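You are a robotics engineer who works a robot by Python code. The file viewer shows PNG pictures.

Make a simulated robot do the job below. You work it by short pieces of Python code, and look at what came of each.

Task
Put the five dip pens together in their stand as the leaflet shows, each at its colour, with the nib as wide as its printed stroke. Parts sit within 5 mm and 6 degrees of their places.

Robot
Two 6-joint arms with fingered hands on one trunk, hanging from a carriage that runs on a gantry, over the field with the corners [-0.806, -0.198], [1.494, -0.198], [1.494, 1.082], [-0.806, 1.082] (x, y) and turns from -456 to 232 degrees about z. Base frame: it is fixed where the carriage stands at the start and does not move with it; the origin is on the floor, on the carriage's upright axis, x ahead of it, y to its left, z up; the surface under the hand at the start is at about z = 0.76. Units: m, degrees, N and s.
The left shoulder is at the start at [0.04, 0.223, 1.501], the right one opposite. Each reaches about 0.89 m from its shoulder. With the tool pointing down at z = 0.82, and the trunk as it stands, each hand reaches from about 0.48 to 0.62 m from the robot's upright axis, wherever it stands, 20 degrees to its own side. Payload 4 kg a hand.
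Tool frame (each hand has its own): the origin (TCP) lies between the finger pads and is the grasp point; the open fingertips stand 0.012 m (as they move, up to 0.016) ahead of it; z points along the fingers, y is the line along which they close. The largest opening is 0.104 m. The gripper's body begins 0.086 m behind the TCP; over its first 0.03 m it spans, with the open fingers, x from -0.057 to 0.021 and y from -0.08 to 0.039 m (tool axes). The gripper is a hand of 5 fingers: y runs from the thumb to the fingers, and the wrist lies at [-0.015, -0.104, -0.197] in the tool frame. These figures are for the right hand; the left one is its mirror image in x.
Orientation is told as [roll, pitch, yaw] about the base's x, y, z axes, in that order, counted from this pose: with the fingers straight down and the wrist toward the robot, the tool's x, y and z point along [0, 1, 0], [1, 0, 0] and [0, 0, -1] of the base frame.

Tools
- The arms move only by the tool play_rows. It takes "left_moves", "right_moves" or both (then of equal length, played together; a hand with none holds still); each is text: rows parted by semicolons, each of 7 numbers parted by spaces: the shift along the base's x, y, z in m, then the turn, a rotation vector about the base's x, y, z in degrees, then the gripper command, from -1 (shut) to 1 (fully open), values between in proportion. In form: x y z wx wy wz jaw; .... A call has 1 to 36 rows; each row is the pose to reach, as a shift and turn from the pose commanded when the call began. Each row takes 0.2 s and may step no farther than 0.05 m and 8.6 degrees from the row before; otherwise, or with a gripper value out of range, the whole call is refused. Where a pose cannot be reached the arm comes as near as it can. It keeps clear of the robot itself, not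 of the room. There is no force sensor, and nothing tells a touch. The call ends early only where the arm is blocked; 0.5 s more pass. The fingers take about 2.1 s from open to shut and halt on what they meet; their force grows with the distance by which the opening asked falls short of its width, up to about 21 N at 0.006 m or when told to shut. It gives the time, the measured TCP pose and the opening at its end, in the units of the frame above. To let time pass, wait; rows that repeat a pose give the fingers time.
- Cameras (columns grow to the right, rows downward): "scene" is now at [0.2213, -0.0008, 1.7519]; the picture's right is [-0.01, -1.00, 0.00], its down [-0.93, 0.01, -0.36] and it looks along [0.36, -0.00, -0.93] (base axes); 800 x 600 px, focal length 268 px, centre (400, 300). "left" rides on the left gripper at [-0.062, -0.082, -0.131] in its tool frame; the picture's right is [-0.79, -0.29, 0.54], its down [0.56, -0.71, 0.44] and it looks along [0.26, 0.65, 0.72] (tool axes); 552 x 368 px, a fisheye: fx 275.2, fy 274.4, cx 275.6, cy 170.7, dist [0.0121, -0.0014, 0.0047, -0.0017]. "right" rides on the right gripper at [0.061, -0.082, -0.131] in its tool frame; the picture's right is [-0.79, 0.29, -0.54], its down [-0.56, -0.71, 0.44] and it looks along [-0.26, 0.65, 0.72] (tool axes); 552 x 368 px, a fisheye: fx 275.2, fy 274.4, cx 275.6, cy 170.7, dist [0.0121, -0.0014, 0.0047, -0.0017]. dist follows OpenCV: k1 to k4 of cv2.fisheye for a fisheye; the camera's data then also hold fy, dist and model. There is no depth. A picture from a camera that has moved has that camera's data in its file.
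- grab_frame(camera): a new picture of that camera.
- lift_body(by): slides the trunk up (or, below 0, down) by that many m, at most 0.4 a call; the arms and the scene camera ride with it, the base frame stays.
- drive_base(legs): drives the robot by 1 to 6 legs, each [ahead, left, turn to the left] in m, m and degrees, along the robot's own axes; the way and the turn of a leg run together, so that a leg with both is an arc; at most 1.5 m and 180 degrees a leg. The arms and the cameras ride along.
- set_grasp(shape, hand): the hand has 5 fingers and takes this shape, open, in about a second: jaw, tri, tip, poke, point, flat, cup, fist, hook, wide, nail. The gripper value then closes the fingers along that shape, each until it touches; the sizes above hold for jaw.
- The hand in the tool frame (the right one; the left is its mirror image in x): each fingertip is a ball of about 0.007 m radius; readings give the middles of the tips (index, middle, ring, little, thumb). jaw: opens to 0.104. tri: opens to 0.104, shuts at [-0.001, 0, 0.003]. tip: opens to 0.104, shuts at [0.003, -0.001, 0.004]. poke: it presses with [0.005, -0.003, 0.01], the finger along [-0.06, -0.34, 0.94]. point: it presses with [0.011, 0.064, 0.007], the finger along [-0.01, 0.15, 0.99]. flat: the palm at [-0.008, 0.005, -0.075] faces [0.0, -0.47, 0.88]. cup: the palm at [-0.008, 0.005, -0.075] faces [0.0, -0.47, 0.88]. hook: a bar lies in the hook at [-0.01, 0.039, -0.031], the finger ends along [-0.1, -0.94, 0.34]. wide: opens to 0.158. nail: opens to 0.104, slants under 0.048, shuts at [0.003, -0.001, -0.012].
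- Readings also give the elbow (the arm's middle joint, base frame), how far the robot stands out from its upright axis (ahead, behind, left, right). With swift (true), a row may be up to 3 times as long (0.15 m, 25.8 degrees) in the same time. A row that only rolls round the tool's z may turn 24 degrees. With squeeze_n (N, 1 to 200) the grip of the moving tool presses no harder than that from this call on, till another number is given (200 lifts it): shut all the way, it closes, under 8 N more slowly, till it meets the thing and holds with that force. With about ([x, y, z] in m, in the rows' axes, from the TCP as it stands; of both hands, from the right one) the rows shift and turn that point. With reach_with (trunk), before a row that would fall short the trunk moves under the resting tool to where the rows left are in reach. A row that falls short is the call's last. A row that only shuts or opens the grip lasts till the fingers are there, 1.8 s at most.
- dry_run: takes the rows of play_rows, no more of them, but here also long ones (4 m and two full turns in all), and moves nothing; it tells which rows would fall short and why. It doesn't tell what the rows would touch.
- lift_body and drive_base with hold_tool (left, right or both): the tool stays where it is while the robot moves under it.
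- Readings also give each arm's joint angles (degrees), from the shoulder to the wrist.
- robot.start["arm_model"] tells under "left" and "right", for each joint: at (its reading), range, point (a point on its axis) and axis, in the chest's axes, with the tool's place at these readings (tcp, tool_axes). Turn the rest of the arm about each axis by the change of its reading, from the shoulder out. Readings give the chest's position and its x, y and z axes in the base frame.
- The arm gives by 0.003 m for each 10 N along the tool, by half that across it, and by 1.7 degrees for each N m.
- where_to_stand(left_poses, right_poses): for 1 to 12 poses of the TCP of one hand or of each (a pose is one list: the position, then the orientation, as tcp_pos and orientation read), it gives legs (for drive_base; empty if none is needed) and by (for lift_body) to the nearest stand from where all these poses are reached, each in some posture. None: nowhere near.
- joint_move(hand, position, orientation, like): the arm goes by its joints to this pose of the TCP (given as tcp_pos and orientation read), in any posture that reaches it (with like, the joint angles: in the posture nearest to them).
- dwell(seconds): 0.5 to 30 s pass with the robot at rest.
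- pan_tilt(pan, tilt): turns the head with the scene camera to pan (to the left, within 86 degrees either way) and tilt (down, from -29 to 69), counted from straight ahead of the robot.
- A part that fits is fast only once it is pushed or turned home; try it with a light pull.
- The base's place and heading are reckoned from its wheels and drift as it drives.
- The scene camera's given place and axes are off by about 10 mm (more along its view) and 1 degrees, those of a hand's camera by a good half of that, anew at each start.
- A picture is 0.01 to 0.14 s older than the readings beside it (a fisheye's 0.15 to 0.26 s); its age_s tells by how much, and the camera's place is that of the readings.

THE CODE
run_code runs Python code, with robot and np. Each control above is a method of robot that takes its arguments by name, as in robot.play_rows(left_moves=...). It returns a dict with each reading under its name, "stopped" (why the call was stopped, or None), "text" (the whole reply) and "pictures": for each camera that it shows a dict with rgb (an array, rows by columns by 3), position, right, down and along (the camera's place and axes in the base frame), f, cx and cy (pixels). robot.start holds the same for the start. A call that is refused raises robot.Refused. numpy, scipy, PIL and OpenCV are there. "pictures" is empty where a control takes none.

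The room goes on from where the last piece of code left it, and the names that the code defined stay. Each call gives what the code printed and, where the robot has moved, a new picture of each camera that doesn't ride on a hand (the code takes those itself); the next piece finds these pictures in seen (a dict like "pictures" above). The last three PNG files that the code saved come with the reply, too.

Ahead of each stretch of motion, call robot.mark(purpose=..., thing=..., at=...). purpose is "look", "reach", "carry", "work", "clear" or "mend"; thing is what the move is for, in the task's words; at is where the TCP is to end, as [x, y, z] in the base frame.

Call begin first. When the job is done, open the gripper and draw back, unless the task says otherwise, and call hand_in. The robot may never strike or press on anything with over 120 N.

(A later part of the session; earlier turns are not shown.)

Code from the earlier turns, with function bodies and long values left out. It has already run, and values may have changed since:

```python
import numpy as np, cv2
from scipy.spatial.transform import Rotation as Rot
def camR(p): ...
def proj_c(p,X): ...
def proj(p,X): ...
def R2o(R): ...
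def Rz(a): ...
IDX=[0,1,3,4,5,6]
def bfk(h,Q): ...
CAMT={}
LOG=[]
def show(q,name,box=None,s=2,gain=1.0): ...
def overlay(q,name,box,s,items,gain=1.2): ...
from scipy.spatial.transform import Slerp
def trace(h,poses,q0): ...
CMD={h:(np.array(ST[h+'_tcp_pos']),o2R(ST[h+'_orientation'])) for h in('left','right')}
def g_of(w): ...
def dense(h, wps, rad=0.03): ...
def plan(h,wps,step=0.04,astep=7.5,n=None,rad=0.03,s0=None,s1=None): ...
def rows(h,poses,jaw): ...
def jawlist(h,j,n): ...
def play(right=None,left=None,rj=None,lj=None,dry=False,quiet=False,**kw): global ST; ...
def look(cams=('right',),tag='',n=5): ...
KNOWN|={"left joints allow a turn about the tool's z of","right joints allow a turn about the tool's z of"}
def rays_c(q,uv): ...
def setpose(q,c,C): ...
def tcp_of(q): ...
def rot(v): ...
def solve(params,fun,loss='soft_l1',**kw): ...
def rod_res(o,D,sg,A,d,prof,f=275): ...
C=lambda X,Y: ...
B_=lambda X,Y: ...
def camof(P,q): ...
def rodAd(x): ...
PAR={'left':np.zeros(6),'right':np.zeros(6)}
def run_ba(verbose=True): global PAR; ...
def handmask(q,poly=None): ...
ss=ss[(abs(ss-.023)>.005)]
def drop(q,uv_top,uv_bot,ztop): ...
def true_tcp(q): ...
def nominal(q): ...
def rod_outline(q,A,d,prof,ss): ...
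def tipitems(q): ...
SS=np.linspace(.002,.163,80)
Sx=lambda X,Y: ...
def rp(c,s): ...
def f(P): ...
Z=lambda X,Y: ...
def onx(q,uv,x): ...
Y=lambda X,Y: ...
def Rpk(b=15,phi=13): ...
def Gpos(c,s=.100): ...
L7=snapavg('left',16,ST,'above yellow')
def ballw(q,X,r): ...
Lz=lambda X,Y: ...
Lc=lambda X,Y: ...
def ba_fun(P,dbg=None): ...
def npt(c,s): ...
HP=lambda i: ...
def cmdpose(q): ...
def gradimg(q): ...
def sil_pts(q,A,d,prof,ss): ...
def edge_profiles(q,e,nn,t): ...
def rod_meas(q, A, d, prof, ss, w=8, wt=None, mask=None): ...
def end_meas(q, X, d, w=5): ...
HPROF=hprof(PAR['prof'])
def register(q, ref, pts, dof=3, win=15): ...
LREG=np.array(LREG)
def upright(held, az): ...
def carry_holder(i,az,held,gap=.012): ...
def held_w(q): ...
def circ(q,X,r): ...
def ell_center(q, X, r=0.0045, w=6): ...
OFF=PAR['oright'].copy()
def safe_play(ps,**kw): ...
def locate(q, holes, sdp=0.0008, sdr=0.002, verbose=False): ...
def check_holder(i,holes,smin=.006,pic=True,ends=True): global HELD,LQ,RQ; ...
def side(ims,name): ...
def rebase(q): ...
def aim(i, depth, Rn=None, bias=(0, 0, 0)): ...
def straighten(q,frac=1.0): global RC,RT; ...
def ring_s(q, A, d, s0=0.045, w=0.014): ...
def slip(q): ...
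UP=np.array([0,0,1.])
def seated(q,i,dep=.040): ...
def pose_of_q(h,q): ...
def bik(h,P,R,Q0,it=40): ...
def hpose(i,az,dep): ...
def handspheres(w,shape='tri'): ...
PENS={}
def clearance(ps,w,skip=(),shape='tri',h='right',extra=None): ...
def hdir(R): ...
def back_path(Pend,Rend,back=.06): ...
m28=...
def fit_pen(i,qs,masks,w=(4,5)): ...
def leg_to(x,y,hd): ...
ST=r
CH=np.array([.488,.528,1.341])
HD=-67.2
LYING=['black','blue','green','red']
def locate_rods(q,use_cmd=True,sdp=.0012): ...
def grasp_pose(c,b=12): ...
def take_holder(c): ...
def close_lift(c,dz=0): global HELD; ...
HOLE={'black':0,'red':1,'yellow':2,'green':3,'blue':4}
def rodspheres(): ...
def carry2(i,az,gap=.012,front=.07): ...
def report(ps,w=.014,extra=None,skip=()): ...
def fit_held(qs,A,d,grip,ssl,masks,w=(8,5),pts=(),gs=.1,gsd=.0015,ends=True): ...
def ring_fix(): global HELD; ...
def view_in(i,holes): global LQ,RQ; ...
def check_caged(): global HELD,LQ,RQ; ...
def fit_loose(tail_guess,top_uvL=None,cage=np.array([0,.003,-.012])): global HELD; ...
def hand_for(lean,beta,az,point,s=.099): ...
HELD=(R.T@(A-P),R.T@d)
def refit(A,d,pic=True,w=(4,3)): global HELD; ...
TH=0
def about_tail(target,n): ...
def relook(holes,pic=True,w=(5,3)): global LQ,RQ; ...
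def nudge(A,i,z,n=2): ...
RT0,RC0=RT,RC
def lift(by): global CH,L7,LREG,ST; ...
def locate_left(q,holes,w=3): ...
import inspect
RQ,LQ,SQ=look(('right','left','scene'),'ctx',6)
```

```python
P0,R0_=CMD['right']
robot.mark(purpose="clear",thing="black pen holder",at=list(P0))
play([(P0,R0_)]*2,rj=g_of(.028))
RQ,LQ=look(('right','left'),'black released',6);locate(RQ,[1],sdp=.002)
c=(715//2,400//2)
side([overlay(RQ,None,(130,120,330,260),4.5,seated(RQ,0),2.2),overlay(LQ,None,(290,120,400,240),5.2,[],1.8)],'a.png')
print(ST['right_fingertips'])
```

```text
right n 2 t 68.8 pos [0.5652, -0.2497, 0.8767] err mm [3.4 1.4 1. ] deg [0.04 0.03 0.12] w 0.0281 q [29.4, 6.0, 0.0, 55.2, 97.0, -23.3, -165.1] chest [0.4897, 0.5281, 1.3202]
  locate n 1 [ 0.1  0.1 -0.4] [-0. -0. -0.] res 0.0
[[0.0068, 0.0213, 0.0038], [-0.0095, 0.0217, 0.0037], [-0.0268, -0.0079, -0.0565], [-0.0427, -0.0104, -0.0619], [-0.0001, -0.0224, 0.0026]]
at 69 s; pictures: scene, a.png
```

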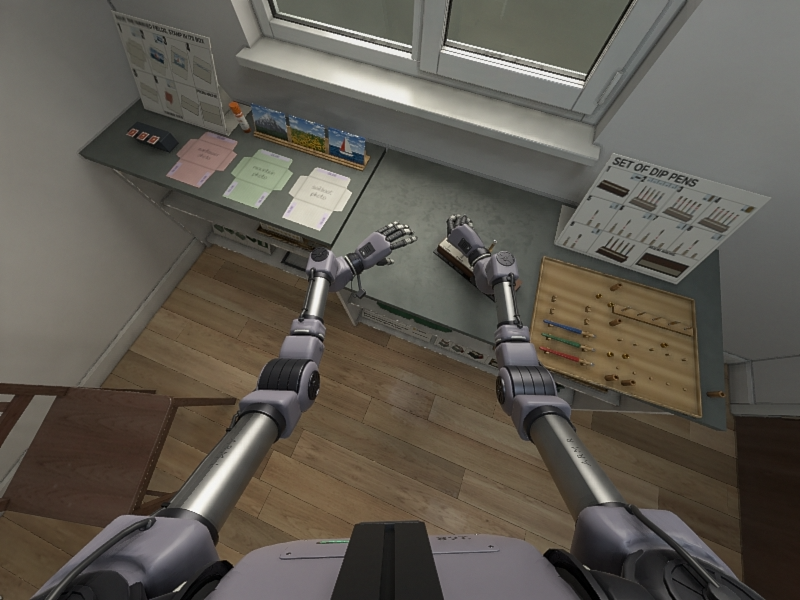

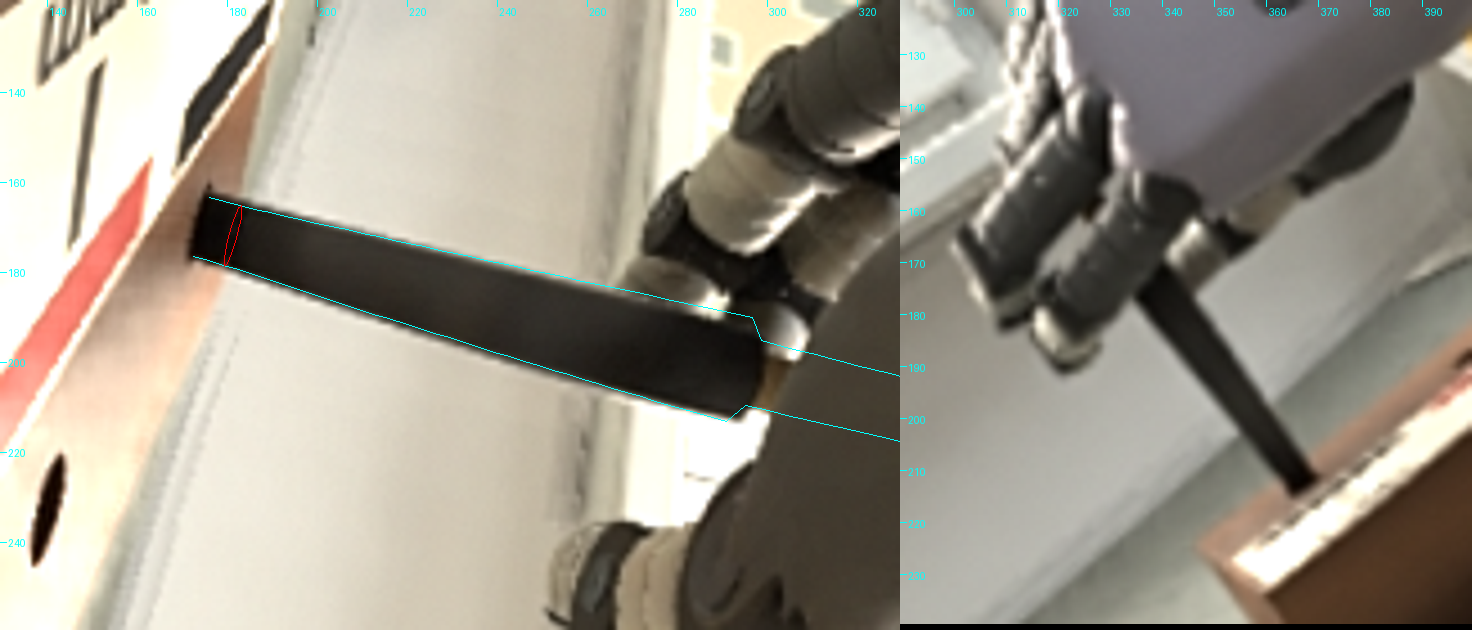

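```python
RQ,LQ=look(('right','left'),'black released',14);locate(RQ,[1],sdp=.002)
def gam(q,g=.5):
    r=dict(q);r['rgb']=255*(np.clip(q['rgb'],0,255)/255)**g;return r
side([overlay(gam(RQ,.45),None,(160,150,210,195),14,[],1.5),overlay(gam(RQ,.45),None,(265,170,315,215),14,[],1.5)],'a.png')
A=HP(0)-[0,0,.04];print(ring_s(RQ,A,UP,w=.007))
print(HPROF(np.array([0,.002,.004,.01,.02,.03,.04,.045,.06,.08,.1,.115,.117,.12,.14,.15,.155,.16,.163])))
# leaflet pictures for review
print([(q['id'],q['cam'],q['tag']) for q in LOG])
```

```text
locate n 1 [ 0.1  0.1 -0.4] [-0. -0. -0.] res 0.0
(np.float64(0.04119999999999998), np.float32(-3.8643036))
[0.0039 0.0039 0.0039 0.0039 0.0039 0.0039 0.0039 0.0039 0.0047 0.0056 0.0066 0.0074 0.0045 0.0045 0.0045 0.0045 0.004  0.004  0.004 ]
[(0, 'scene', 'stand0'), (1, 'right', 'stand0'), (2, 'left', 'stand0'), (3, 'scene', 'stand0'), (4, 'right', 'stand0'), (5, 'right', 'stand0'), (6, 'right', 'tri open high'), (7, 'right', 'low'), (8, 'scene', 'low'), (9, 'left', 'low'), (10, 'right', 'hover black'), (11, 'left', 'hover black'), (12, 'scene', 'hover black'), (13, 'right', 'at black'), (14, 'scene', 'at black'), (15, 'right', 'at black'), (16, 'left', 'at black'), (17, 'right', 'at black'), (18, 'scene', 'at black'), (19, 'right', 'above black'), (20, 'scene', 'after slide'), (21, 'right', 'after slide'), (22, 'left', 'after slide'), (23, 'right', 'above yellow'), (24, 'left', 'above yellow'), (25, 'scene', 'above yellow'), (26, 'left', 'above yellow'), (27, 'right', 'at yellow'), (28, 'left', 'at yellow'), (29, 'right', 'closed yellow'), (30, 'right', 'lifted yellow'), (31, 'left', 'lifted yellow'), (32, 'right', 'lifted yellow'), (33, 'left', 'lifted yellow'), (34, 'right', 'over h3'), (35, 'left', 'over h3'), (36, 'right', 'holder'), (37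, 'left', 'holder'), (38, 'right', 'holder'), (39, 'left', 'holder'), (40, 'right', 'holder'), (41, 'left', 'holder'), (42, 'right', 'holder'), (43, 'left', 'holder'), (44, 'right', 'holder'), (45, 'left', 'holder'), (46, 'scene', 'inv'), (47, 'right', 'released yellow'), (48, 'left', 'released yellow'), (49, 'right', 'before drive'), (50, 'left', 'before drive'), (51, 'right', 'after drive'), (52, 'left', 'after drive'), (53, 'scene', 'after drive'), (54, 'right', 'at black'), (55, 'left', 'at black'), (56, 'right', 'lifted black'), (57, 'left', 'lifted black'), (58, 'right', 'holder'), (59, 'left', 'holder'), (60, 'right', 'holder'), (61, 'left', 'holder'), (62, 'right', 'holder'), (63, 'left', 'holder'), (64, 'right', 'holder in'), (65, 'left', 'holder in'), (66, 'right', 'missed'), (67, 'left', 'missed'), (68, 'scene', 'missed'), (69, 'right', 'caged'), (70, 'left', 'caged'), (71, 'right', 'caged'), (72, 'left', 'caged'), (73, 'right', 'caged'), (74, 'left', 'caged'), (75, 'right', 'caged'), (76, 'left', 'caged'), (77, 'right', 'repinched'), (78, 'left', 'repinched'), (79, 'right', 'repinched'), (80, 'left', 'repinched'), (81, 'right', 'repinched'), (82, 'left', 'repinched'), (83, 'right', 'holder'), (84, 'left', 'holder'), (85, 'right', 'holder'), (86, 'left', 'holder'), (87, 'right', 'holder'), (88, 'left', 'holder'), (89, 'right', 'holder'), (90, 'left', 'holder'), (91, 'right', 'ctx'), (92, 'left', 'ctx'), (93, 'scene', 'ctx'), (94, 'right', 'black released'), (95, 'left', 'black released'), (96, 'right', 'black released'), (97, 'left', 'black released')]
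at 69 s; pictures: a.png
```

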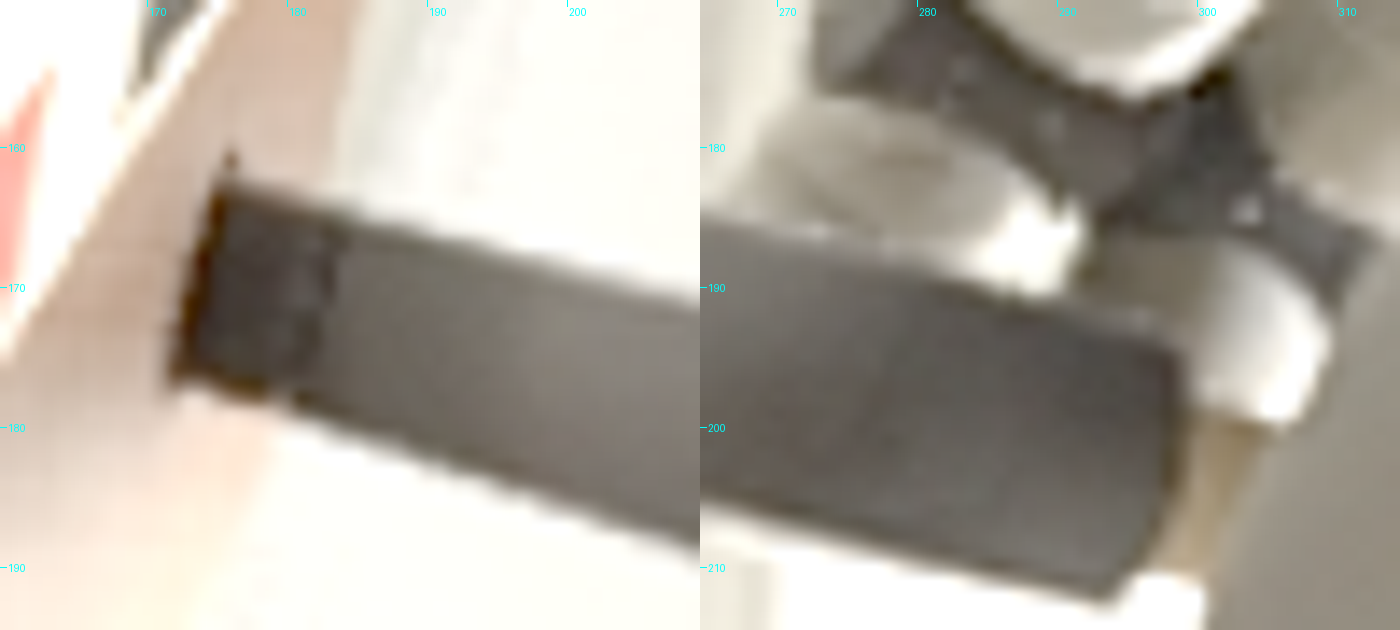

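```python
PENS[0]=PENS[2]
print(L7['position'],LQ['position'],CH,HD)
for c in LYING: print(c,grasp_pose(c)[0].round(4),R2o(grasp_pose(c)[1]),rodAd(PAR['n'+c]))
print(IDX)
print(robot.start['arm_model']['right'])
H0=(np.array([.1*np.cos(np.radians(13)),0,.0025+.1*np.sin(np.radians(13))]),np.array([-np.cos(np.radians(13)),0,-np.sin(np.radians(13))]))
print(H0)
```

```text
[0.7583 0.0826 0.9128] [0.7498 0.0787 0.8903] [0.488 0.528 1.321] -67.2
blue [ 0.1225 -0.0752  0.7834] [ 12.       0.     -86.8818] (array([ 0.2223, -0.0693,  0.7806]), array([-0.9985, -0.0544,  0.0036]))
green [ 0.1206 -0.0301  0.7833] [ 12.       0.     -86.9982] (array([ 0.2204, -0.0243,  0.7805]), array([-0.9986, -0.0524,  0.0029]))
red [0.1185 0.0149 0.7834] [ 12.       0.     -86.9982] (array([0.2183, 0.0206, 0.7806]), array([-0.9986, -0.0524,  0.0033]))
[0, 1, 3, 4, 5, 6]
{'at': [-37.83, 58.45, 0.0, 127.6, 17.74, -47.07, 45.25], 'range': [[-66.0, 170.0], [-23.0, 147.0], [0.0, 0.0], [2.0, 144.0], [-164.0, 164.0], [-115.0, 115.0], [-172.0, 172.0]], 'point': [[0.04, -0.1523, 0.0], [0.04, -0.223, 0.0], [0.0069, -0.311, -0.0426], [-0.0465, -0.5163, -0.1608], [0.0416, -0.4853, -0.2051], [0.2496, -0.4201, -0.2275], [0.2827, -0.4201, -0.2714]], 'axis': [[0.0, -1.0, 0.0], [-0.7899, 0.0, 0.6133], [0.0, 0.0, 0.0], [0.5227, -0.5232, 0.6731], [0.8216, 0.52, -0.2337], [0.5672, -0.704, 0.4274], [0.6018, 0.0001, -0.7986]], 'slides': [False, False, False, False, False, False, False], 'tcp': [0.3541, -0.4051, -0.4247], 'tool_axes': [[0.0, 1.0, 0.0001], [1.0, 0.0, 0.0], [0.0, 0.0001, -1.0]]}
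(array([0.0974, 0.    , 0.025 ]), array([-0.9744,  0.    , -0.225 ]))
at 69 s; pictures: none, as the robot has not moved
```

```python
def btrace(h,poses,B,q0,it0=40):
    B=np.array(B);C=Rot.from_euler('z',B[:,3:4],degrees=True).as_matrix();Q=np.array(np.broadcast_to(q0,(len(B),6)),float);M=[];SV=[];QS=[]
    for k,(P,R) in enumerate(poses):
        Pl=np.einsum('nji,nj->ni',C,np.array(P)-B[:,:3]);Rl=C.transpose(0,2,1)@R
        Q,e,m=bik(h,Pl,Rl,Q,it0 if k==0 else 8);p_,r_,ax,pt=bfk(h,Q);J=np.concatenate([np.cross(ax,p_[:,None]-pt),0.2*ax],2)
        M.append(m);SV.append(np.linalg.svd(J)[1][:,-1]*100);QS.append(Q.copy())
    return np.array(M),np.array(SV),np.array(QS)
def holder_path(c,az,dep=.028):
    global HELD
    sv_=(CMD['right'],HELD);G,Rg=grasp_pose(c);HELD=H0;CMD['right']=(G+[0,0,.04],Rg)
    ps=carry2(HOLE[c],az);CMD['right'],HELD=sv_;Pe,Re=ps[-1]
    return [(G,Rg)]+ps+[(Pe-[0,0,.012+dep],Re)]
import itertools
bases=np.array(list(itertools.product(np.arange(.3,.62,.04),np.arange(.42,.62,.035),[1.32,1.36,1.40],np.arange(-95,-50,7.5))))
bases=np.vstack([bases,[.488,.528,1.321,-67.2],[.488,.528,1.341,-67.2]])
RES={}
for c,azs in(('blue',(-70,-80,-90,-100,-110)),('green',(-90,-100,-110)),('red',(-90,-100,-110))):
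    for az in azs:
        M,SV,QS=btrace('right',holder_path(c,az),bases,[20,30,70,20,-30,0])
        RES[c,az]=(M.min(0),SV.min(0),np.abs(np.diff(QS,axis=0)).max((0,2)),QS[-1],QS[0])
        print(c,az,'now',[ (round(RES[c,az][0][j]),round(RES[c,az][1][j],1),round(RES[c,az][2][j]),RES[c,az][3][j].round(0)) for j in(-1,)])
```

```text
blue -70 now [(38, np.float64(0.5), 11, array([  5.,  26.,  56., -54.,  50., -16.]))]
blue -80 now [(12, np.float64(2.0), 21, array([  -2.,   31.,   87.,  106.,  -27., -160.]))]
blue -90 now [(32, np.float64(2.3), 19, array([  -4.,   24.,   93.,   80.,  -16., -140.]))]
blue -100 now [(30, np.float64(2.5), 17, array([  -4.,   14.,   92.,   41.,  -10., -110.]))]
blue -110 now [(-15, np.float64(0.0), 32, array([ -2.,   7.,  84., -10.,  -5., -65.]))]
green -90 now [(32, np.float64(2.9), 17, array([   3.,   16.,   88.,   69.,  -19., -136.]))]
green -100 now [(18, np.float64(2.8), 16, array([   3.,    7.,   86.,   36.,  -11., -111.]))]
green -110 now [(-19, np.float64(0.1), 33, array([  5.,   1.,  77., -15.,  -5., -65.]))]
red -90 now [(12, np.float64(3.1), 24, array([  17.,    3.,   73.,   60.,  -19., -140.]))]
red -100 now [(0, np.float64(1.9), 23, array([  17.,   -4.,   69.,   26.,   -7., -112.]))]
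red -110 now [(-2, np.float64(1.1), 37, array([  19.,    5.,   55., -153.,   -6.,   76.]))]
at 69 s; pictures: none, as the robot has not moved
```

```python
for combo in ([('blue',-90),('green',-100),('red',-100)],[('blue',-100),('green',-100),('red',-100)],[('blue',-80),('green',-90),('red',-90)],[('blue',-90),('green',-110),('red',-110)]):
    m=np.min([RES[k][0] for k in combo],0);s=np.min([RES[k][1] for k in combo],0);dq=np.max([RES[k][2] for k in combo],0)
    sc=np.minimum(m/15,s/3.0)-np.maximum(0,dq-25)/20
    print(combo)
    for j in np.argsort(-sc)[:6]: print('  ',bases[j].round(3),m[j].round(0),s[j].round(1),dq[j].round(0),[RES[k][3][j].round(0) for k in combo])
```

```text
[('blue', -90), ('green', -100), ('red', -100)]
   [  0.58   0.56   1.32 -72.5 ] 14.0 2.6 19.0 [array([   4.,   32.,   83.,  102.,  -25., -154.]), array([   8.,   17.,   84.,   60.,  -17., -126.]), array([  21.,    4.,   70.,   50.,  -16., -129.])]
   [  0.58    0.595   1.32  -72.5  ] 14.0 2.4 23.0 [array([  12.,   31.,   73.,  103.,  -30., -158.]), array([  15.,   17.,   75.,   68.,  -18., -135.]), array([  28.,    6.,   60.,   63.,  -15., -141.])]
   [  0.5     0.595   1.32  -65.   ] 13.0 1.9 21.0 [array([   4.,   30.,   84.,   88.,  -18., -142.]), array([  11.,   14.,   79.,   41.,  -12., -110.]), array([  26.,    3.,   60.,   37.,   -8., -117.])]
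   [  0.54    0.595   1.32  -72.5  ] 8.0 2.2 21.0 [array([  12.,   25.,   76.,   92.,  -28., -152.]), array([  16.,   12.,   75.,   59.,  -18., -131.]), array([  30.,    2.,   56.,   59.,  -13., -141.])]
   [  0.46    0.595   1.32  -65.   ] 6.0 1.3 20.0 [array([   6.,   23.,   84.,   74.,  -19., -135.]), array([  13.,    8.,   76.,   33.,  -11., -107.]), array([  30.,   -1.,   53.,   30.,   -4., -113.])]
   [  0.5    0.56   1.36 -65.  ] 10.0 1.4 27.0 [array([   0.,   29.,   82.,  105.,  -17., -160.]), array([   6.,   13.,   79.,   51.,   -8., -121.]), array([  21.,    3.,   62.,   50.,   -5., -130.])]
[('blue', -100), ('green', -100), ('red', -100)]
   [  0.58    0.595   1.32  -72.5  ] 16.0 2.4 23.0 [array([   9.,   25.,   80.,   78.,  -18., -137.]), array([  15.,   17.,   75.,   68.,  -18., -135.]), array([  28.,    6.,   60.,   63.,  -15., -141.])]
   [  0.58   0.56   1.32 -72.5 ] 14.0 2.4 17.0 [array([   2.,   25.,   88.,   71.,  -15., -129.]), array([   8.,   17.,   84.,   60.,  -17., -126.]), array([  21.,    4.,   70.,   50.,  -16., -129.])]
   [  0.5     0.595   1.32  -65.   ] 13.0 1.9 21.0 [array([   4.,   20.,   85.,   46.,  -10., -108.]), array([  11.,   14.,   79.,   41.,  -12., -110.]), array([  26.,    3.,   60.,   37.,   -8., -117.])]
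   [  0.58   0.56   1.36 -72.5 ] 14.0 1.8 25.0 [array([   5.,   25.,   79.,   95.,  -16., -154.]), array([  10.,   17.,   76.,   81.,  -16., -148.]), array([  23.,    6.,   61.,   75.,  -14., -153.])]
   [  0.54    0.595   1.32  -72.5  ] 8.0 2.2 21.0 [array([  10.,   19.,   81.,   66.,  -18., -131.]), array([  16.,   12.,   75.,   59.,  -18., -131.]), array([  30.,    2.,   56.,   59.,  -13., -141.])]
   [  0.58    0.525   1.36  -72.5  ] 12.0 1.5 26.0 [array([  -2.,   25.,   87.,   90.,  -13., -148.]), array([   3.,   17.,   84.,   73.,  -14., -140.]), array([  16.,    4.,   71.,   61.,  -13., -141.])]
[('blue', -80), ('green', -90), ('red', -90)]
   [  0.46    0.595   1.32  -65.   ] 16.0 2.5 19.0 [array([   9.,   29.,   79.,   99.,  -30., -155.]), array([  13.,   16.,   78.,   67.,  -20., -135.]), array([  29.,    6.,   58.,   67.,  -18., -146.])]
   [  0.46   0.56   1.32 -65.  ] 12.0 2.9 22.0 [array([   2.,   30.,   88.,   96.,  -26., -151.]), array([   7.,   15.,   86.,   59.,  -19., -128.]), array([  22.,    3.,   69.,   54.,  -18., -134.])]
   [  0.5     0.595   1.32  -72.5  ] 12.0 2.5 20.0 [array([  17.,   24.,   70.,   98.,  -39., -160.]), array([  19.,   13.,   72.,   75.,  -27., -147.]), array([  35.,    3.,   50.,   78.,  -23., -160.])]
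   [  0.54   0.56   1.32 -72.5 ] 11.0 2.4 17.0 [array([   9.,   31.,   78.,  105.,  -37., -161.]), array([  11.,   18.,   82.,   77.,  -26., -143.]), array([  24.,    6.,   67.,   68.,  -25., -146.])]
   [  0.58    0.525   1.32  -80.   ] 11.0 3.1 15.0 [array([  11.,   27.,   78.,  102.,  -44., -161.]), array([  11.,   15.,   83.,   78.,  -33., -147.]), array([  22.,    2.,   71.,   67.,  -31., -149.])]
   [  0.58   0.49   1.32 -80.  ] 10.0 2.4 17.0 [array([   4.,   29.,   86.,  103.,  -41., -159.]), array([   5.,   15.,   91.,   75.,  -32., -143.]), array([  15.,    0.,   80.,   61.,  -32., -144.])]
[('blue', -90), ('green', -110), ('red', -110)]
   [  0.38   0.56   1.36 -57.5 ] 6.0 1.9 27.0 [array([  -1.,   17.,   87.,   60.,   -9., -126.]), array([  11.,   11.,   58., -127.,  -13.,   59.]), array([  32.,    4.,   29., -145.,  -21.,   71.])]
   [  0.38    0.525   1.36  -57.5  ] 1.0 1.6 27.0 [array([  -6.,   15.,   92.,   50.,   -8., -119.]), array([   6.,    9.,   64., -121.,  -14.,   50.]), array([  24.,    2.,   41., -135.,  -20.,   59.])]
   [  0.58    0.595   1.32  -72.5  ] -1.0 0.0 23.0 [array([  12.,   31.,   73.,  103.,  -30., -158.]), array([  15.,    9.,   72.,   29.,   -9., -103.]), array([ 30.,  -1.,  49.,   6.,   1., -89.])]
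   [  0.46   0.49   1.4  -65.  ] -1.0 0.1 23.0 [array([ -5.,  13.,  67., -35.,  24., -39.]), array([   2.,   12.,   67., -155.,  -11.,   86.]), array([  18.,    2.,   46., -158.,  -17.,   80.])]
   [  0.42    0.525   1.4   -65.   ] 0.0 1.6 27.0 [array([   1.,   16.,   81.,   96.,  -15., -164.]), array([  11.,    8.,   57., -160.,  -12.,   87.]), array([  33.,    0.,   21., -164.,  -26.,   85.])]
   [  0.42    0.595   1.36  -57.5  ] 8.0 0.1 28.0 [array([  5.,  19.,  61., -31.,  19., -35.]), array([  14.,   17.,   55., -139.,  -11.,   76.]), array([  36.,    9.,   24., -156.,  -20.,   85.])]
at 69 s; pictures: none, as the robot has not moved
```

```python
for k in RES: print(k,[(round(RES[k][0][j]),round(RES[k][1][j],1),round(RES[k][2][j])) for j in(-2,-1)])
G,Rg=grasp_pose('blue')
ps=back_path(G-OFF+[0,0,.05],Rg)
print(clearance(ps,.036),clearance(ps,.036,skip=(0,)));report(ps,.036,skip=(0,))
for P,R in ps: print(P.round(3),R2o(R).round(0),'cam',(P+R@CAMT['right'][0]).round(3))
d=robot.dry_run(right_moves=rows('right',ps,jawlist('right',None,len(ps))));print(d['text'][:300])
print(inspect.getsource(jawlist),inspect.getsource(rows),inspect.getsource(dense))
```

```text
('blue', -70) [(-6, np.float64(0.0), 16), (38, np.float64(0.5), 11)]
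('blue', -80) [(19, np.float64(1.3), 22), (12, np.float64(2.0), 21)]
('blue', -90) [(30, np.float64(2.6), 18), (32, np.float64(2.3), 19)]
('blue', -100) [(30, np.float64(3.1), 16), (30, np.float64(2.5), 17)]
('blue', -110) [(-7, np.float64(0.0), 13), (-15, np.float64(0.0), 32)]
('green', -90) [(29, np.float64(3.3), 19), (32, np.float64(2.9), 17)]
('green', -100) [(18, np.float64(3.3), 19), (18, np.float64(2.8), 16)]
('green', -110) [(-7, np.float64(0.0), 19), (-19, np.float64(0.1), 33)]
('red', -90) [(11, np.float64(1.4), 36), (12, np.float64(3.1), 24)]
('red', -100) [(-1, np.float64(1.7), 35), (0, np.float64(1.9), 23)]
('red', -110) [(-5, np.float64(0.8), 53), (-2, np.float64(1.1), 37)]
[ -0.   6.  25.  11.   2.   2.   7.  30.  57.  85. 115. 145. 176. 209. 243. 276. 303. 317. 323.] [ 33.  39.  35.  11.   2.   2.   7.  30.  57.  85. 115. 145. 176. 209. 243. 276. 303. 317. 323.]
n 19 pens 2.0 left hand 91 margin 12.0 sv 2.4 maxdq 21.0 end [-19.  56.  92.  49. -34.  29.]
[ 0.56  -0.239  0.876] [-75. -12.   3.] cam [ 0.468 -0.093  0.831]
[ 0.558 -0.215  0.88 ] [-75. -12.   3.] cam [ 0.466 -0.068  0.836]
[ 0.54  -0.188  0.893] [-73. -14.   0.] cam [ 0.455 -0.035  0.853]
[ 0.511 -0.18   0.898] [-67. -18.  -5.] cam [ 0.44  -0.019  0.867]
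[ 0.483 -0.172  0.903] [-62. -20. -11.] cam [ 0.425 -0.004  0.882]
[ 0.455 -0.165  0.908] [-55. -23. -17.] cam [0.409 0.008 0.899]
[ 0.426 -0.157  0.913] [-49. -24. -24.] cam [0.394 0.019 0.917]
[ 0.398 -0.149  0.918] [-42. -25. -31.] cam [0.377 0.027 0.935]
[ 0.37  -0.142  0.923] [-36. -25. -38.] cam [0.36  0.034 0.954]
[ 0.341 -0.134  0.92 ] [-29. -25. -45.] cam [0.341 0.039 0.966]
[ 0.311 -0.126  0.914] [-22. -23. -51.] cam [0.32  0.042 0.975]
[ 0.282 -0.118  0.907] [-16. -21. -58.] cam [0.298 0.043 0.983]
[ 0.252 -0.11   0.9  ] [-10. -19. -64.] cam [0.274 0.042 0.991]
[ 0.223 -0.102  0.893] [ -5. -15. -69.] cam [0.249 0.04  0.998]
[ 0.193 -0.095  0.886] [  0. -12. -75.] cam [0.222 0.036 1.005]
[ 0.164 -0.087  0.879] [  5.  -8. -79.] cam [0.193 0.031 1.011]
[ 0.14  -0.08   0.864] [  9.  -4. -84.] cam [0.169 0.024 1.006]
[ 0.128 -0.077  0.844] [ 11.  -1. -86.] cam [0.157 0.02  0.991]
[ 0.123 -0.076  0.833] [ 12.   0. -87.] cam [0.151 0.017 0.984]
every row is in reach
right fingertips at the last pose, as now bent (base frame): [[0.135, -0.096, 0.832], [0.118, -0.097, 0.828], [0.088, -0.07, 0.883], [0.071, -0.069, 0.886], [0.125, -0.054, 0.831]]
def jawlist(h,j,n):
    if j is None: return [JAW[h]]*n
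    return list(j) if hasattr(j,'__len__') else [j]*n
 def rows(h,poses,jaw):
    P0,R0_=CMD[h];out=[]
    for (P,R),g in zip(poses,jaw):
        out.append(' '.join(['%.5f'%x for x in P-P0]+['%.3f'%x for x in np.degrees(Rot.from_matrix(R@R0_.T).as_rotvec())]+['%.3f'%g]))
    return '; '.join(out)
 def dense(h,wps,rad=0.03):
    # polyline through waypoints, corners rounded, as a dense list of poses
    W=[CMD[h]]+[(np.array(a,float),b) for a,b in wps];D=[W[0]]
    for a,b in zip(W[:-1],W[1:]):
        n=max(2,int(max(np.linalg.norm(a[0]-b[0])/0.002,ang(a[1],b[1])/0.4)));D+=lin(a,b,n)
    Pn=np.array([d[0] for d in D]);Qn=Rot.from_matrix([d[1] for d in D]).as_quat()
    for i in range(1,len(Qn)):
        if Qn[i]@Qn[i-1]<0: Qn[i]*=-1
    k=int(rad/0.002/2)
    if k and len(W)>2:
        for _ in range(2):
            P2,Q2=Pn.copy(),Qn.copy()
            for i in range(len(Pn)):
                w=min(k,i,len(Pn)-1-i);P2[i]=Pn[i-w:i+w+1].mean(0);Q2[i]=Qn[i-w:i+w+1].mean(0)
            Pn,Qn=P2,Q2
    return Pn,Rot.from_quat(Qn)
at 69 s; pictures: scene
```

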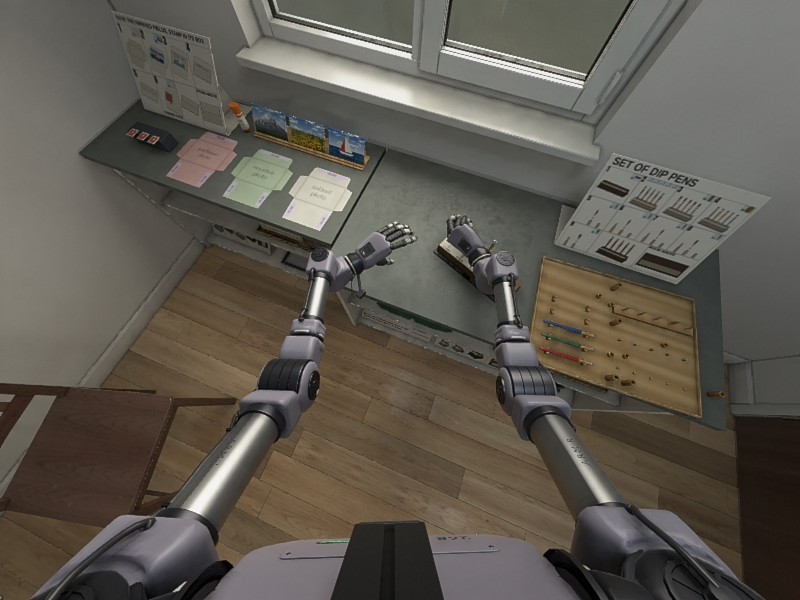

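```python
NF=np.array([np.sin(np.radians(22.4)),np.cos(np.radians(22.4)),0]);RW=np.array([NF[1],-NF[0],0])
def back2(Pend,Rend,back=.065,front=.062,side0=0.):
    P0,R0_=CMD['right'];sl=Slerp([0,1],Rot.from_matrix([R0_,Rend]));y=R0_[:,1]*[1,1,0]*side0
    w0=P0-hdir(R0_)*back+[0,0,.012]+y;W=[(P0-hdir(R0_)*back*.5+y,R0_),(w0,sl(.03).as_matrix())]
    w2=w0+(Pend-w0)*.93;w2[2]=.87
    w1=w0+(Pend-w0)*.42;w1[2]=.92
    if w1[0]>.33: w1=w1+NF*max(0,front-(w1-HP(2))@NF)
    return plan('right',W+[(w1,sl(.45).as_matrix()),(w2,sl(.93).as_matrix()),(Pend,Rend)],rad=.03,s0=.25)
ps=back2(G-OFF+[0,0,.05],Rg,side0=.003)
print(clearance(ps,.036),clearance(ps,.036,skip=(0,)));report(ps,.036,skip=(0,))
n=len(ps);rj=[g_of(.036)]*5+list(np.linspace(g_of(.036),g_of(.026),n-5))
PL,RL=CMD['left'];pl=[(PL+[0,0,.02*min(1,(k+1)/6)],RL) for k in range(n)]
if clearance(ps,.036,skip=(0,)).min()>12:
    robot.mark(purpose="reach",thing="blue pen holder",at=list(G))
    safe_play(ps,left=pl,rj=rj)
    RQ,LQ=look(('right','left'),'above blue',6);print(register(LQ,L7,LREG));locate_rods(RQ)
    print('true-cmd',((RQ['T'][0]-CMD['right'][0])*1000).round(1))
    it=sum([[(l,'cyan') for l in rod_outline(RQ,*rodAd(PAR['n'+c]),HPROF,SS)] for c in LYING],[])
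    overlay(RQ,'a.png',(0,0,552,368),2.4,it,1.2)
    overlay(LQ,'b.png',(300,50,552,280),4.5,seated(LQ,0)+seated(LQ,2),1.4)
```

```text
[ -2.   6.  28.  29.  23.  33.  33.  44.  63.  85. 111. 137. 167. 199. 233. 267. 297. 315. 323.] [ 31.  41.  47.  29.  23.  33.  33.  44.  63.  85. 111. 137. 167. 199. 233. 267. 297. 315. 323.]
n 19 pens 23.0 left hand 83 margin 11.0 sv 2.4 maxdq 22.0 end [-19.  56.  92.  49. -34.  29.]
right n 19 t 73.1 pos [0.1278, -0.0765, 0.834] err mm [ 4.8 -0.7  0.8] deg [ 0.11 -0.19  0.08] w 0.0264 q [-18.3, 55.3, 0.0, 91.8, 49.0, -34.3, 28.8] chest [0.4897, 0.5281, 1.3202]
left n 19 t 73.1 pos [0.71, -0.0825, 0.9008] err mm [ 0.1 -0.7 -2. ] deg [-0.24 -0.07 -0.22] w 0.1037 q [30.8, -6.1, 0.0, 56.3, 87.2, -55.3, -96.6] chest [0.4897, 0.5281, 1.3202]
(array([[-1.1,  1.4],
       [-1.4,  2.4],
       [-1.3,  2.4],
       [-2.4,  2.4],
       [-1. ,  1.4],
       [-1. ,  1.7],
       [-1.1,  2. ],
       [-1.1,  1.5],
       [-1.4,  2.2],
       [-1. ,  1.6],
       [-1.1,  2.1],
       [-1. ,  1.7],
       [-1.1,  2.2],
       [-1.1,  1.7],
       [-1. ,  1.6],
       [-1.1,  2.1],
       [-1. ,  1.8],
       [-1. ,  1.4],
       [15.4, 19.2],
       [-1. ,  1.6],
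       [-0.8,  1.8],
       [-1. ,  1.5],
       [-1.2,  1.8],
       [-1.4,  2. ],
       [-1.1,  2. ],
       [-1. ,  2. ],
       [-1.2,  1.8],
       [-1.2,  2.1],
       [-0.9,  1.9],
       [-1.5,  1.9],
       [-1.2,  1.7],
       [-1.2,  1.8],
       [-1.2,  1.8],
       [-1. ,  1.5],
       [-1.1,  1.7],
       [-1.1,  1.9],
       [-1.2,  1.7],
       [-1. ,  1.6],
       [-1. ,  2. ],
       [-1.2,  1.7],
       [-1.6,  1.5],
       [-1.1,  2. ],
       [-0.7,  1.6],
       [-1. ,  1.6],
       [-2.3,  2. ],
       [-1. ,  1.4],
       [-1.5,  1.5],
       [-1.1,  1.6],
       [-1.2,  1.8],
       [-1.1,  2. ],
       [-1.7,  2. ],
       [-0.1,  0.9],
       [-1.1,  1.8],
       [-0.9,  2. ],
       [-1.1,  1.6],
       [-1.3,  1.9],
       [-1. ,  1.7],
       [-1.5,  1.9],
       [-1. ,  1.6],
       [-1.3,  1.9]], dtype=float32), array([-0.0012, -0.0002, -0.0006,  0.0083,  0.0023,  0.0018]))
  locate rods 3 0 [ 1.5 -1.2  3.7] [-0.01 -0.02 -0.09]
true-cmd [ 0.9 -0.6  4. ]
at 73 s; pictures: scene, a.png, b.png
```

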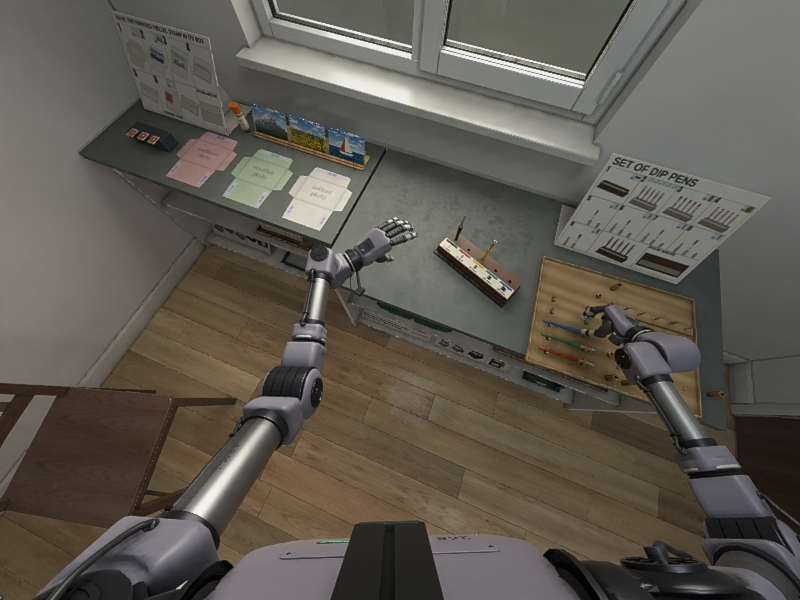

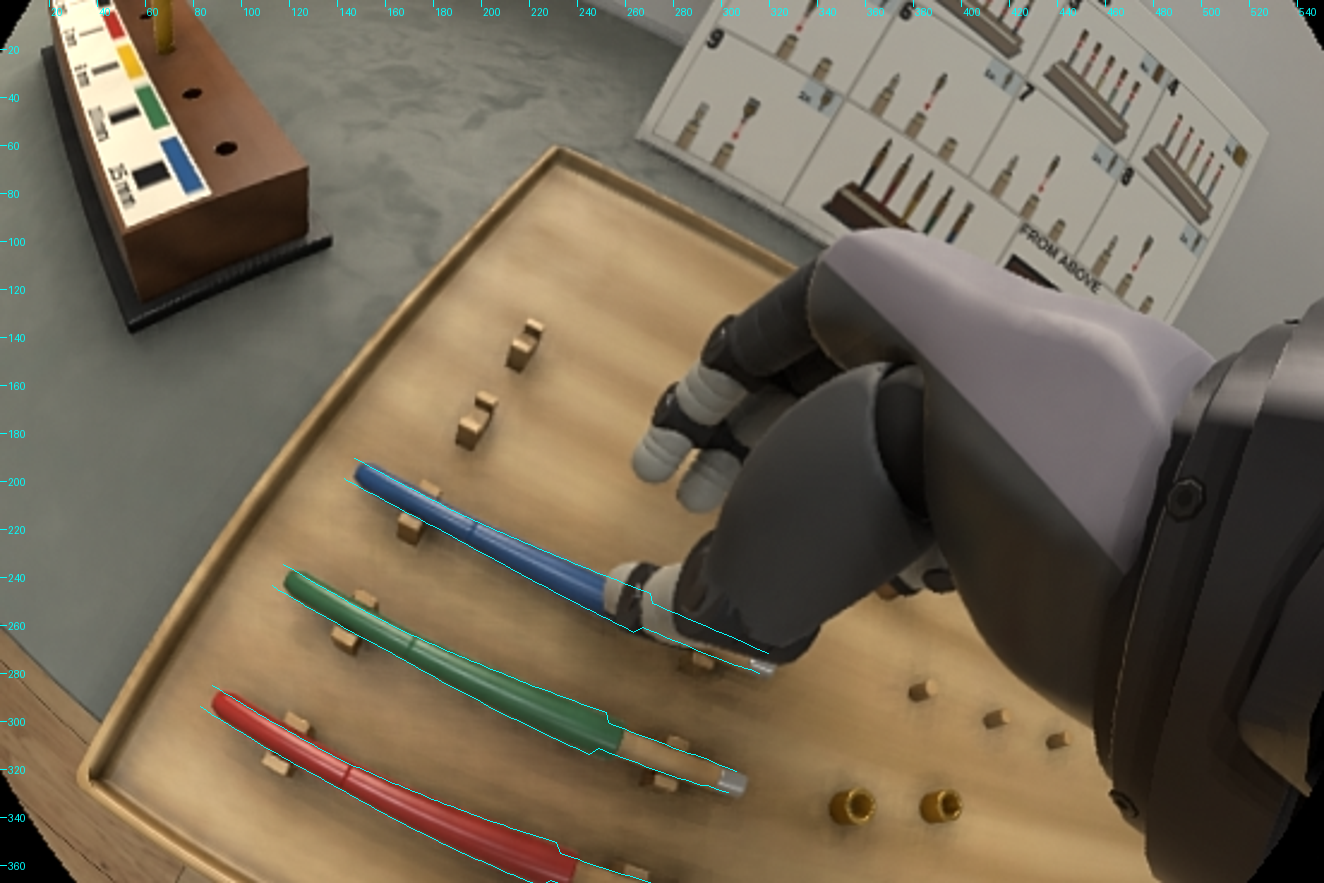

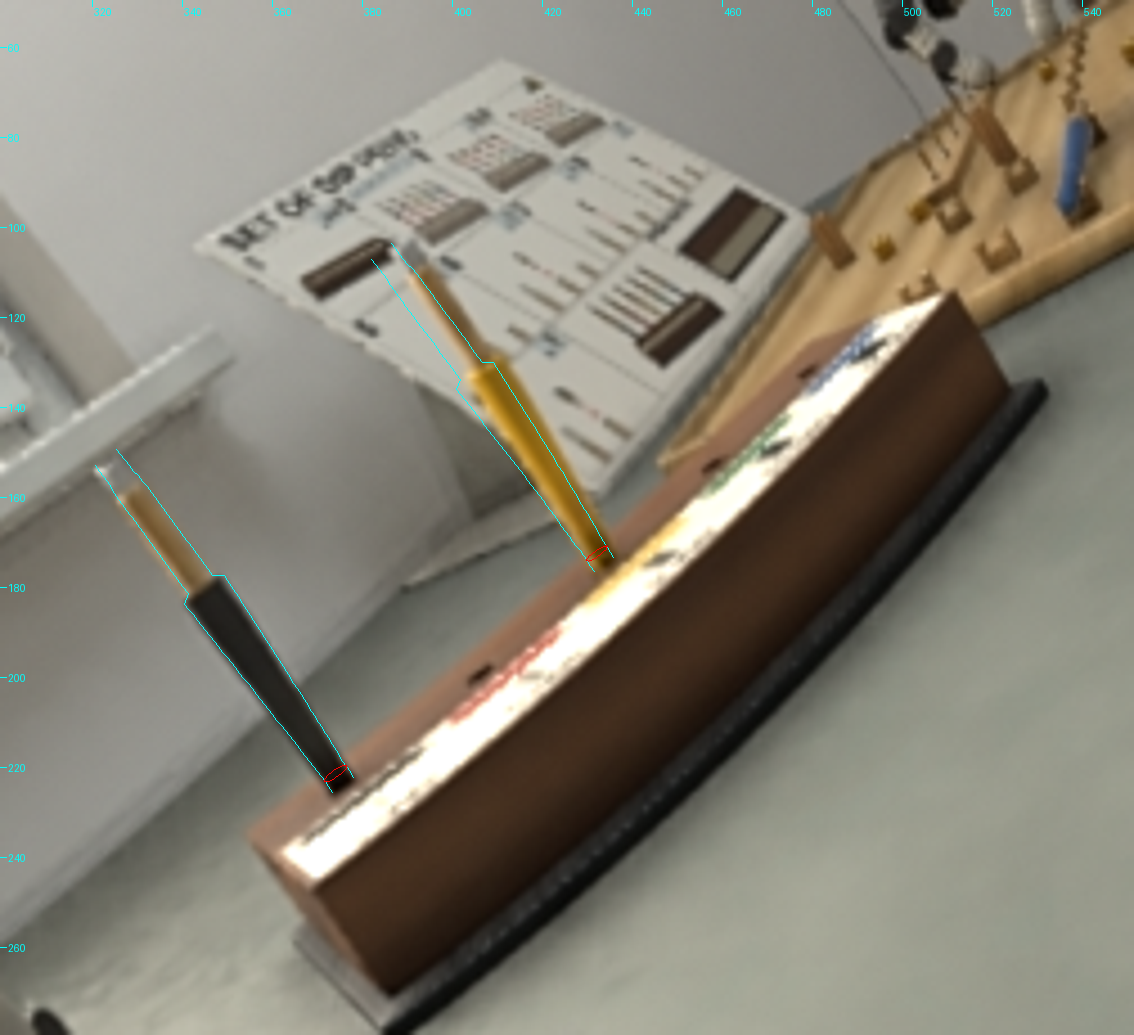

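```python
def locate_all(q,holes=(),sdp=.002,sdr=.003,rods=True):
    P0,R0_=tcp_of(q);Pc=q['cmd'][0]+PAR['o'+q['cam']];P0=(P0+Pc)/2;h=q['cam']
    def cam(x): R=rot(x[3:])@R0_;return P0+x[:3]+R@CAMT[h][0],R@CAMT[h][1]
    x=np.zeros(6)
    for itn in range(3):
        setpose(q,*cam(x));ob=[];rg=[];ho=[]
        for c in (LYING if rods else []):
            A,d=rodAd(PAR['n'+c]);e=rod_meas(q,A,d,HPROF,ss,w=5 if itn==0 else 2,wt=3,mask=m28)
            if len(e)>8:
                ob.append((A,d,rays_c(q,e[:,:2]),e[:,2]));uv=proj(q,A+.045*d)[0]
                if 10<uv[0]<540 and 10<uv[1]<355:
                    s_,v=ring_s(q,A,d,w=.009)
                    if v<-.08: rg.append((A+.0448*d,d,proj(q,A+s_*d)[0]))
        for i in holes:
            o=ell_center(q,HP(i))
            if o is not None and .6<o[1]/abs(cv2.contourArea(circ(q,HP(i),.005).astype(np.float32)))<1.4: ho.append((HP(i),o[0]))
        def f(P):
            x=P['x'];c,C_=cam(x);r=[rod_res(c,D@C_.T,sg,A,d,HPROF)/1.2 for A,d,D,sg in ob]+[(proj_c(q,(X-c)@C_)[0]-uv)/.5 for X,d,uv in rg]+[(proj_c(q,(X-c)@C_)[0]-uv)/.4 for X,uv in ho]
            return np.concatenate(r+[x[:3]/sdp,x[3:]/sdr])
        P,sd,s=solve({'x':x},f);x=P['x']
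    setpose(q,*cam(x));q['T']=true_tcp(q);print('  locate rods/rings/holes',len(ob),len(rg),len(ho),'true-cmd',((q['T'][0]-q['cmd'][0])*1000).round(1),'true-read',((q['T'][0]-tcp_of(q)[0])*1000).round(1),np.degrees(x[3:]).round(2),'sd',(sd['x'][:3]*1000).round(1))
locate_all(RQ,[3,4]);locate_all(RQ,[])
it=sum([[(l,'cyan') for l in rod_outline(RQ,*rodAd(PAR['n'+c]),HPROF,SS)] for c in LYING],[])+[(circ(RQ,HP(i),.005),'lime') for i in(3,4)]
overlay(RQ,'a.png',(40,20,340,368),3,it,1.2)
```

```text
locate rods/rings/holes 3 3 2 true-cmd [ 6.3 -0.4  3.8] true-read [1.5 0.3 2.9] [ 0.06  0.11 -0.25] sd [0.2 0.2 0.4]
  locate rods/rings/holes 3 3 0 true-cmd [ 6.3 -0.3  4. ] true-read [1.5 0.3 3.2] [-0.01 -0.02 -0.14] sd [0.3 0.2 0.5]
at 73 s; pictures: a.png
```

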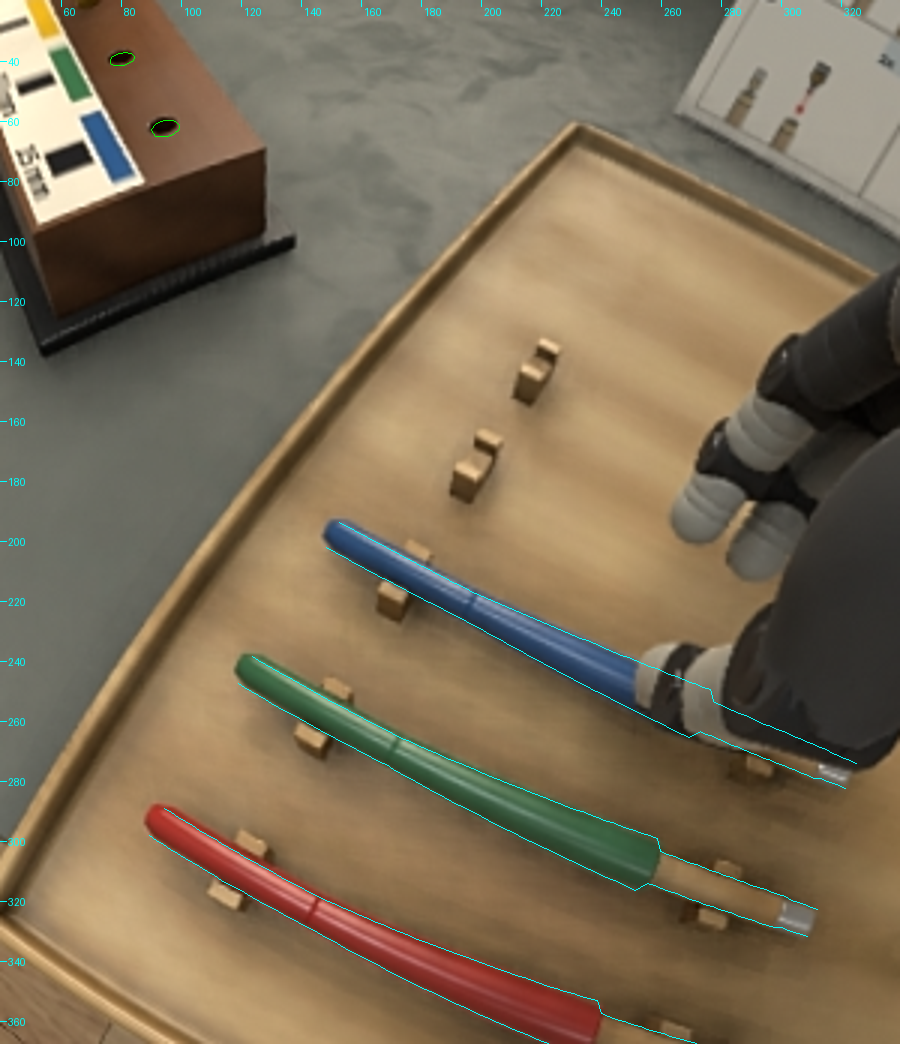

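```python
def take2(c,off):
    G,Rg=grasp_pose(c);robot.mark(purpose="reach",thing=c+" pen holder",at=list(G))
    safe_play(plan('right',[(G-off+[0,0,.025],Rg),(G-off,Rg)],step=.02,s1=.2,rad=.01),rj=g_of(.026))
    q,l=look(('right','left'),'at '+c,5);locate_all(q,[3,4],sdp=.002);err=q['T'][0]-G;print('  at grasp, err mm',(err*1000).round(1),ST['right_fingertips'])
    it=sum([[(l,'cyan') for l in rod_outline(q,*rodAd(PAR['n'+c]),HPROF,SS)] for c in LYING],[])+tipitems(q)
    overlay(q,'a.png',(60,100,400,368),3.4,it,1.2);return q,l,err
q,l,err=take2('blue',np.array([.003,0,.0015]))
```

```text
right n 5 t 74.4 pos [0.1221, -0.0758, 0.7833] err mm [ 2.6 -0.6  1.4] deg [ 0.11 -0.09  0.08] w 0.0264 q [-12.5, 47.3, 0.0, 82.7, 50.6, -34.0, 16.7] chest [0.4898, 0.5281, 1.3202]
  locate rods/rings/holes 3 3 1 true-cmd [3.4 1.9 6.2] true-read [0.8 2.4 4.9] [-0.    0.13 -0.41] sd [0.2 0.1 0.3]
  at grasp, err mm [0.4 1.9 4.7] [[0.0069, 0.0201, 0.0041], [-0.0103, 0.0203, 0.0042], [-0.0268, -0.0079, -0.0565], [-0.0427, -0.0104, -0.0619], [0.0003, -0.0208, 0.0037]]
at 74 s; pictures: scene, a.png
```

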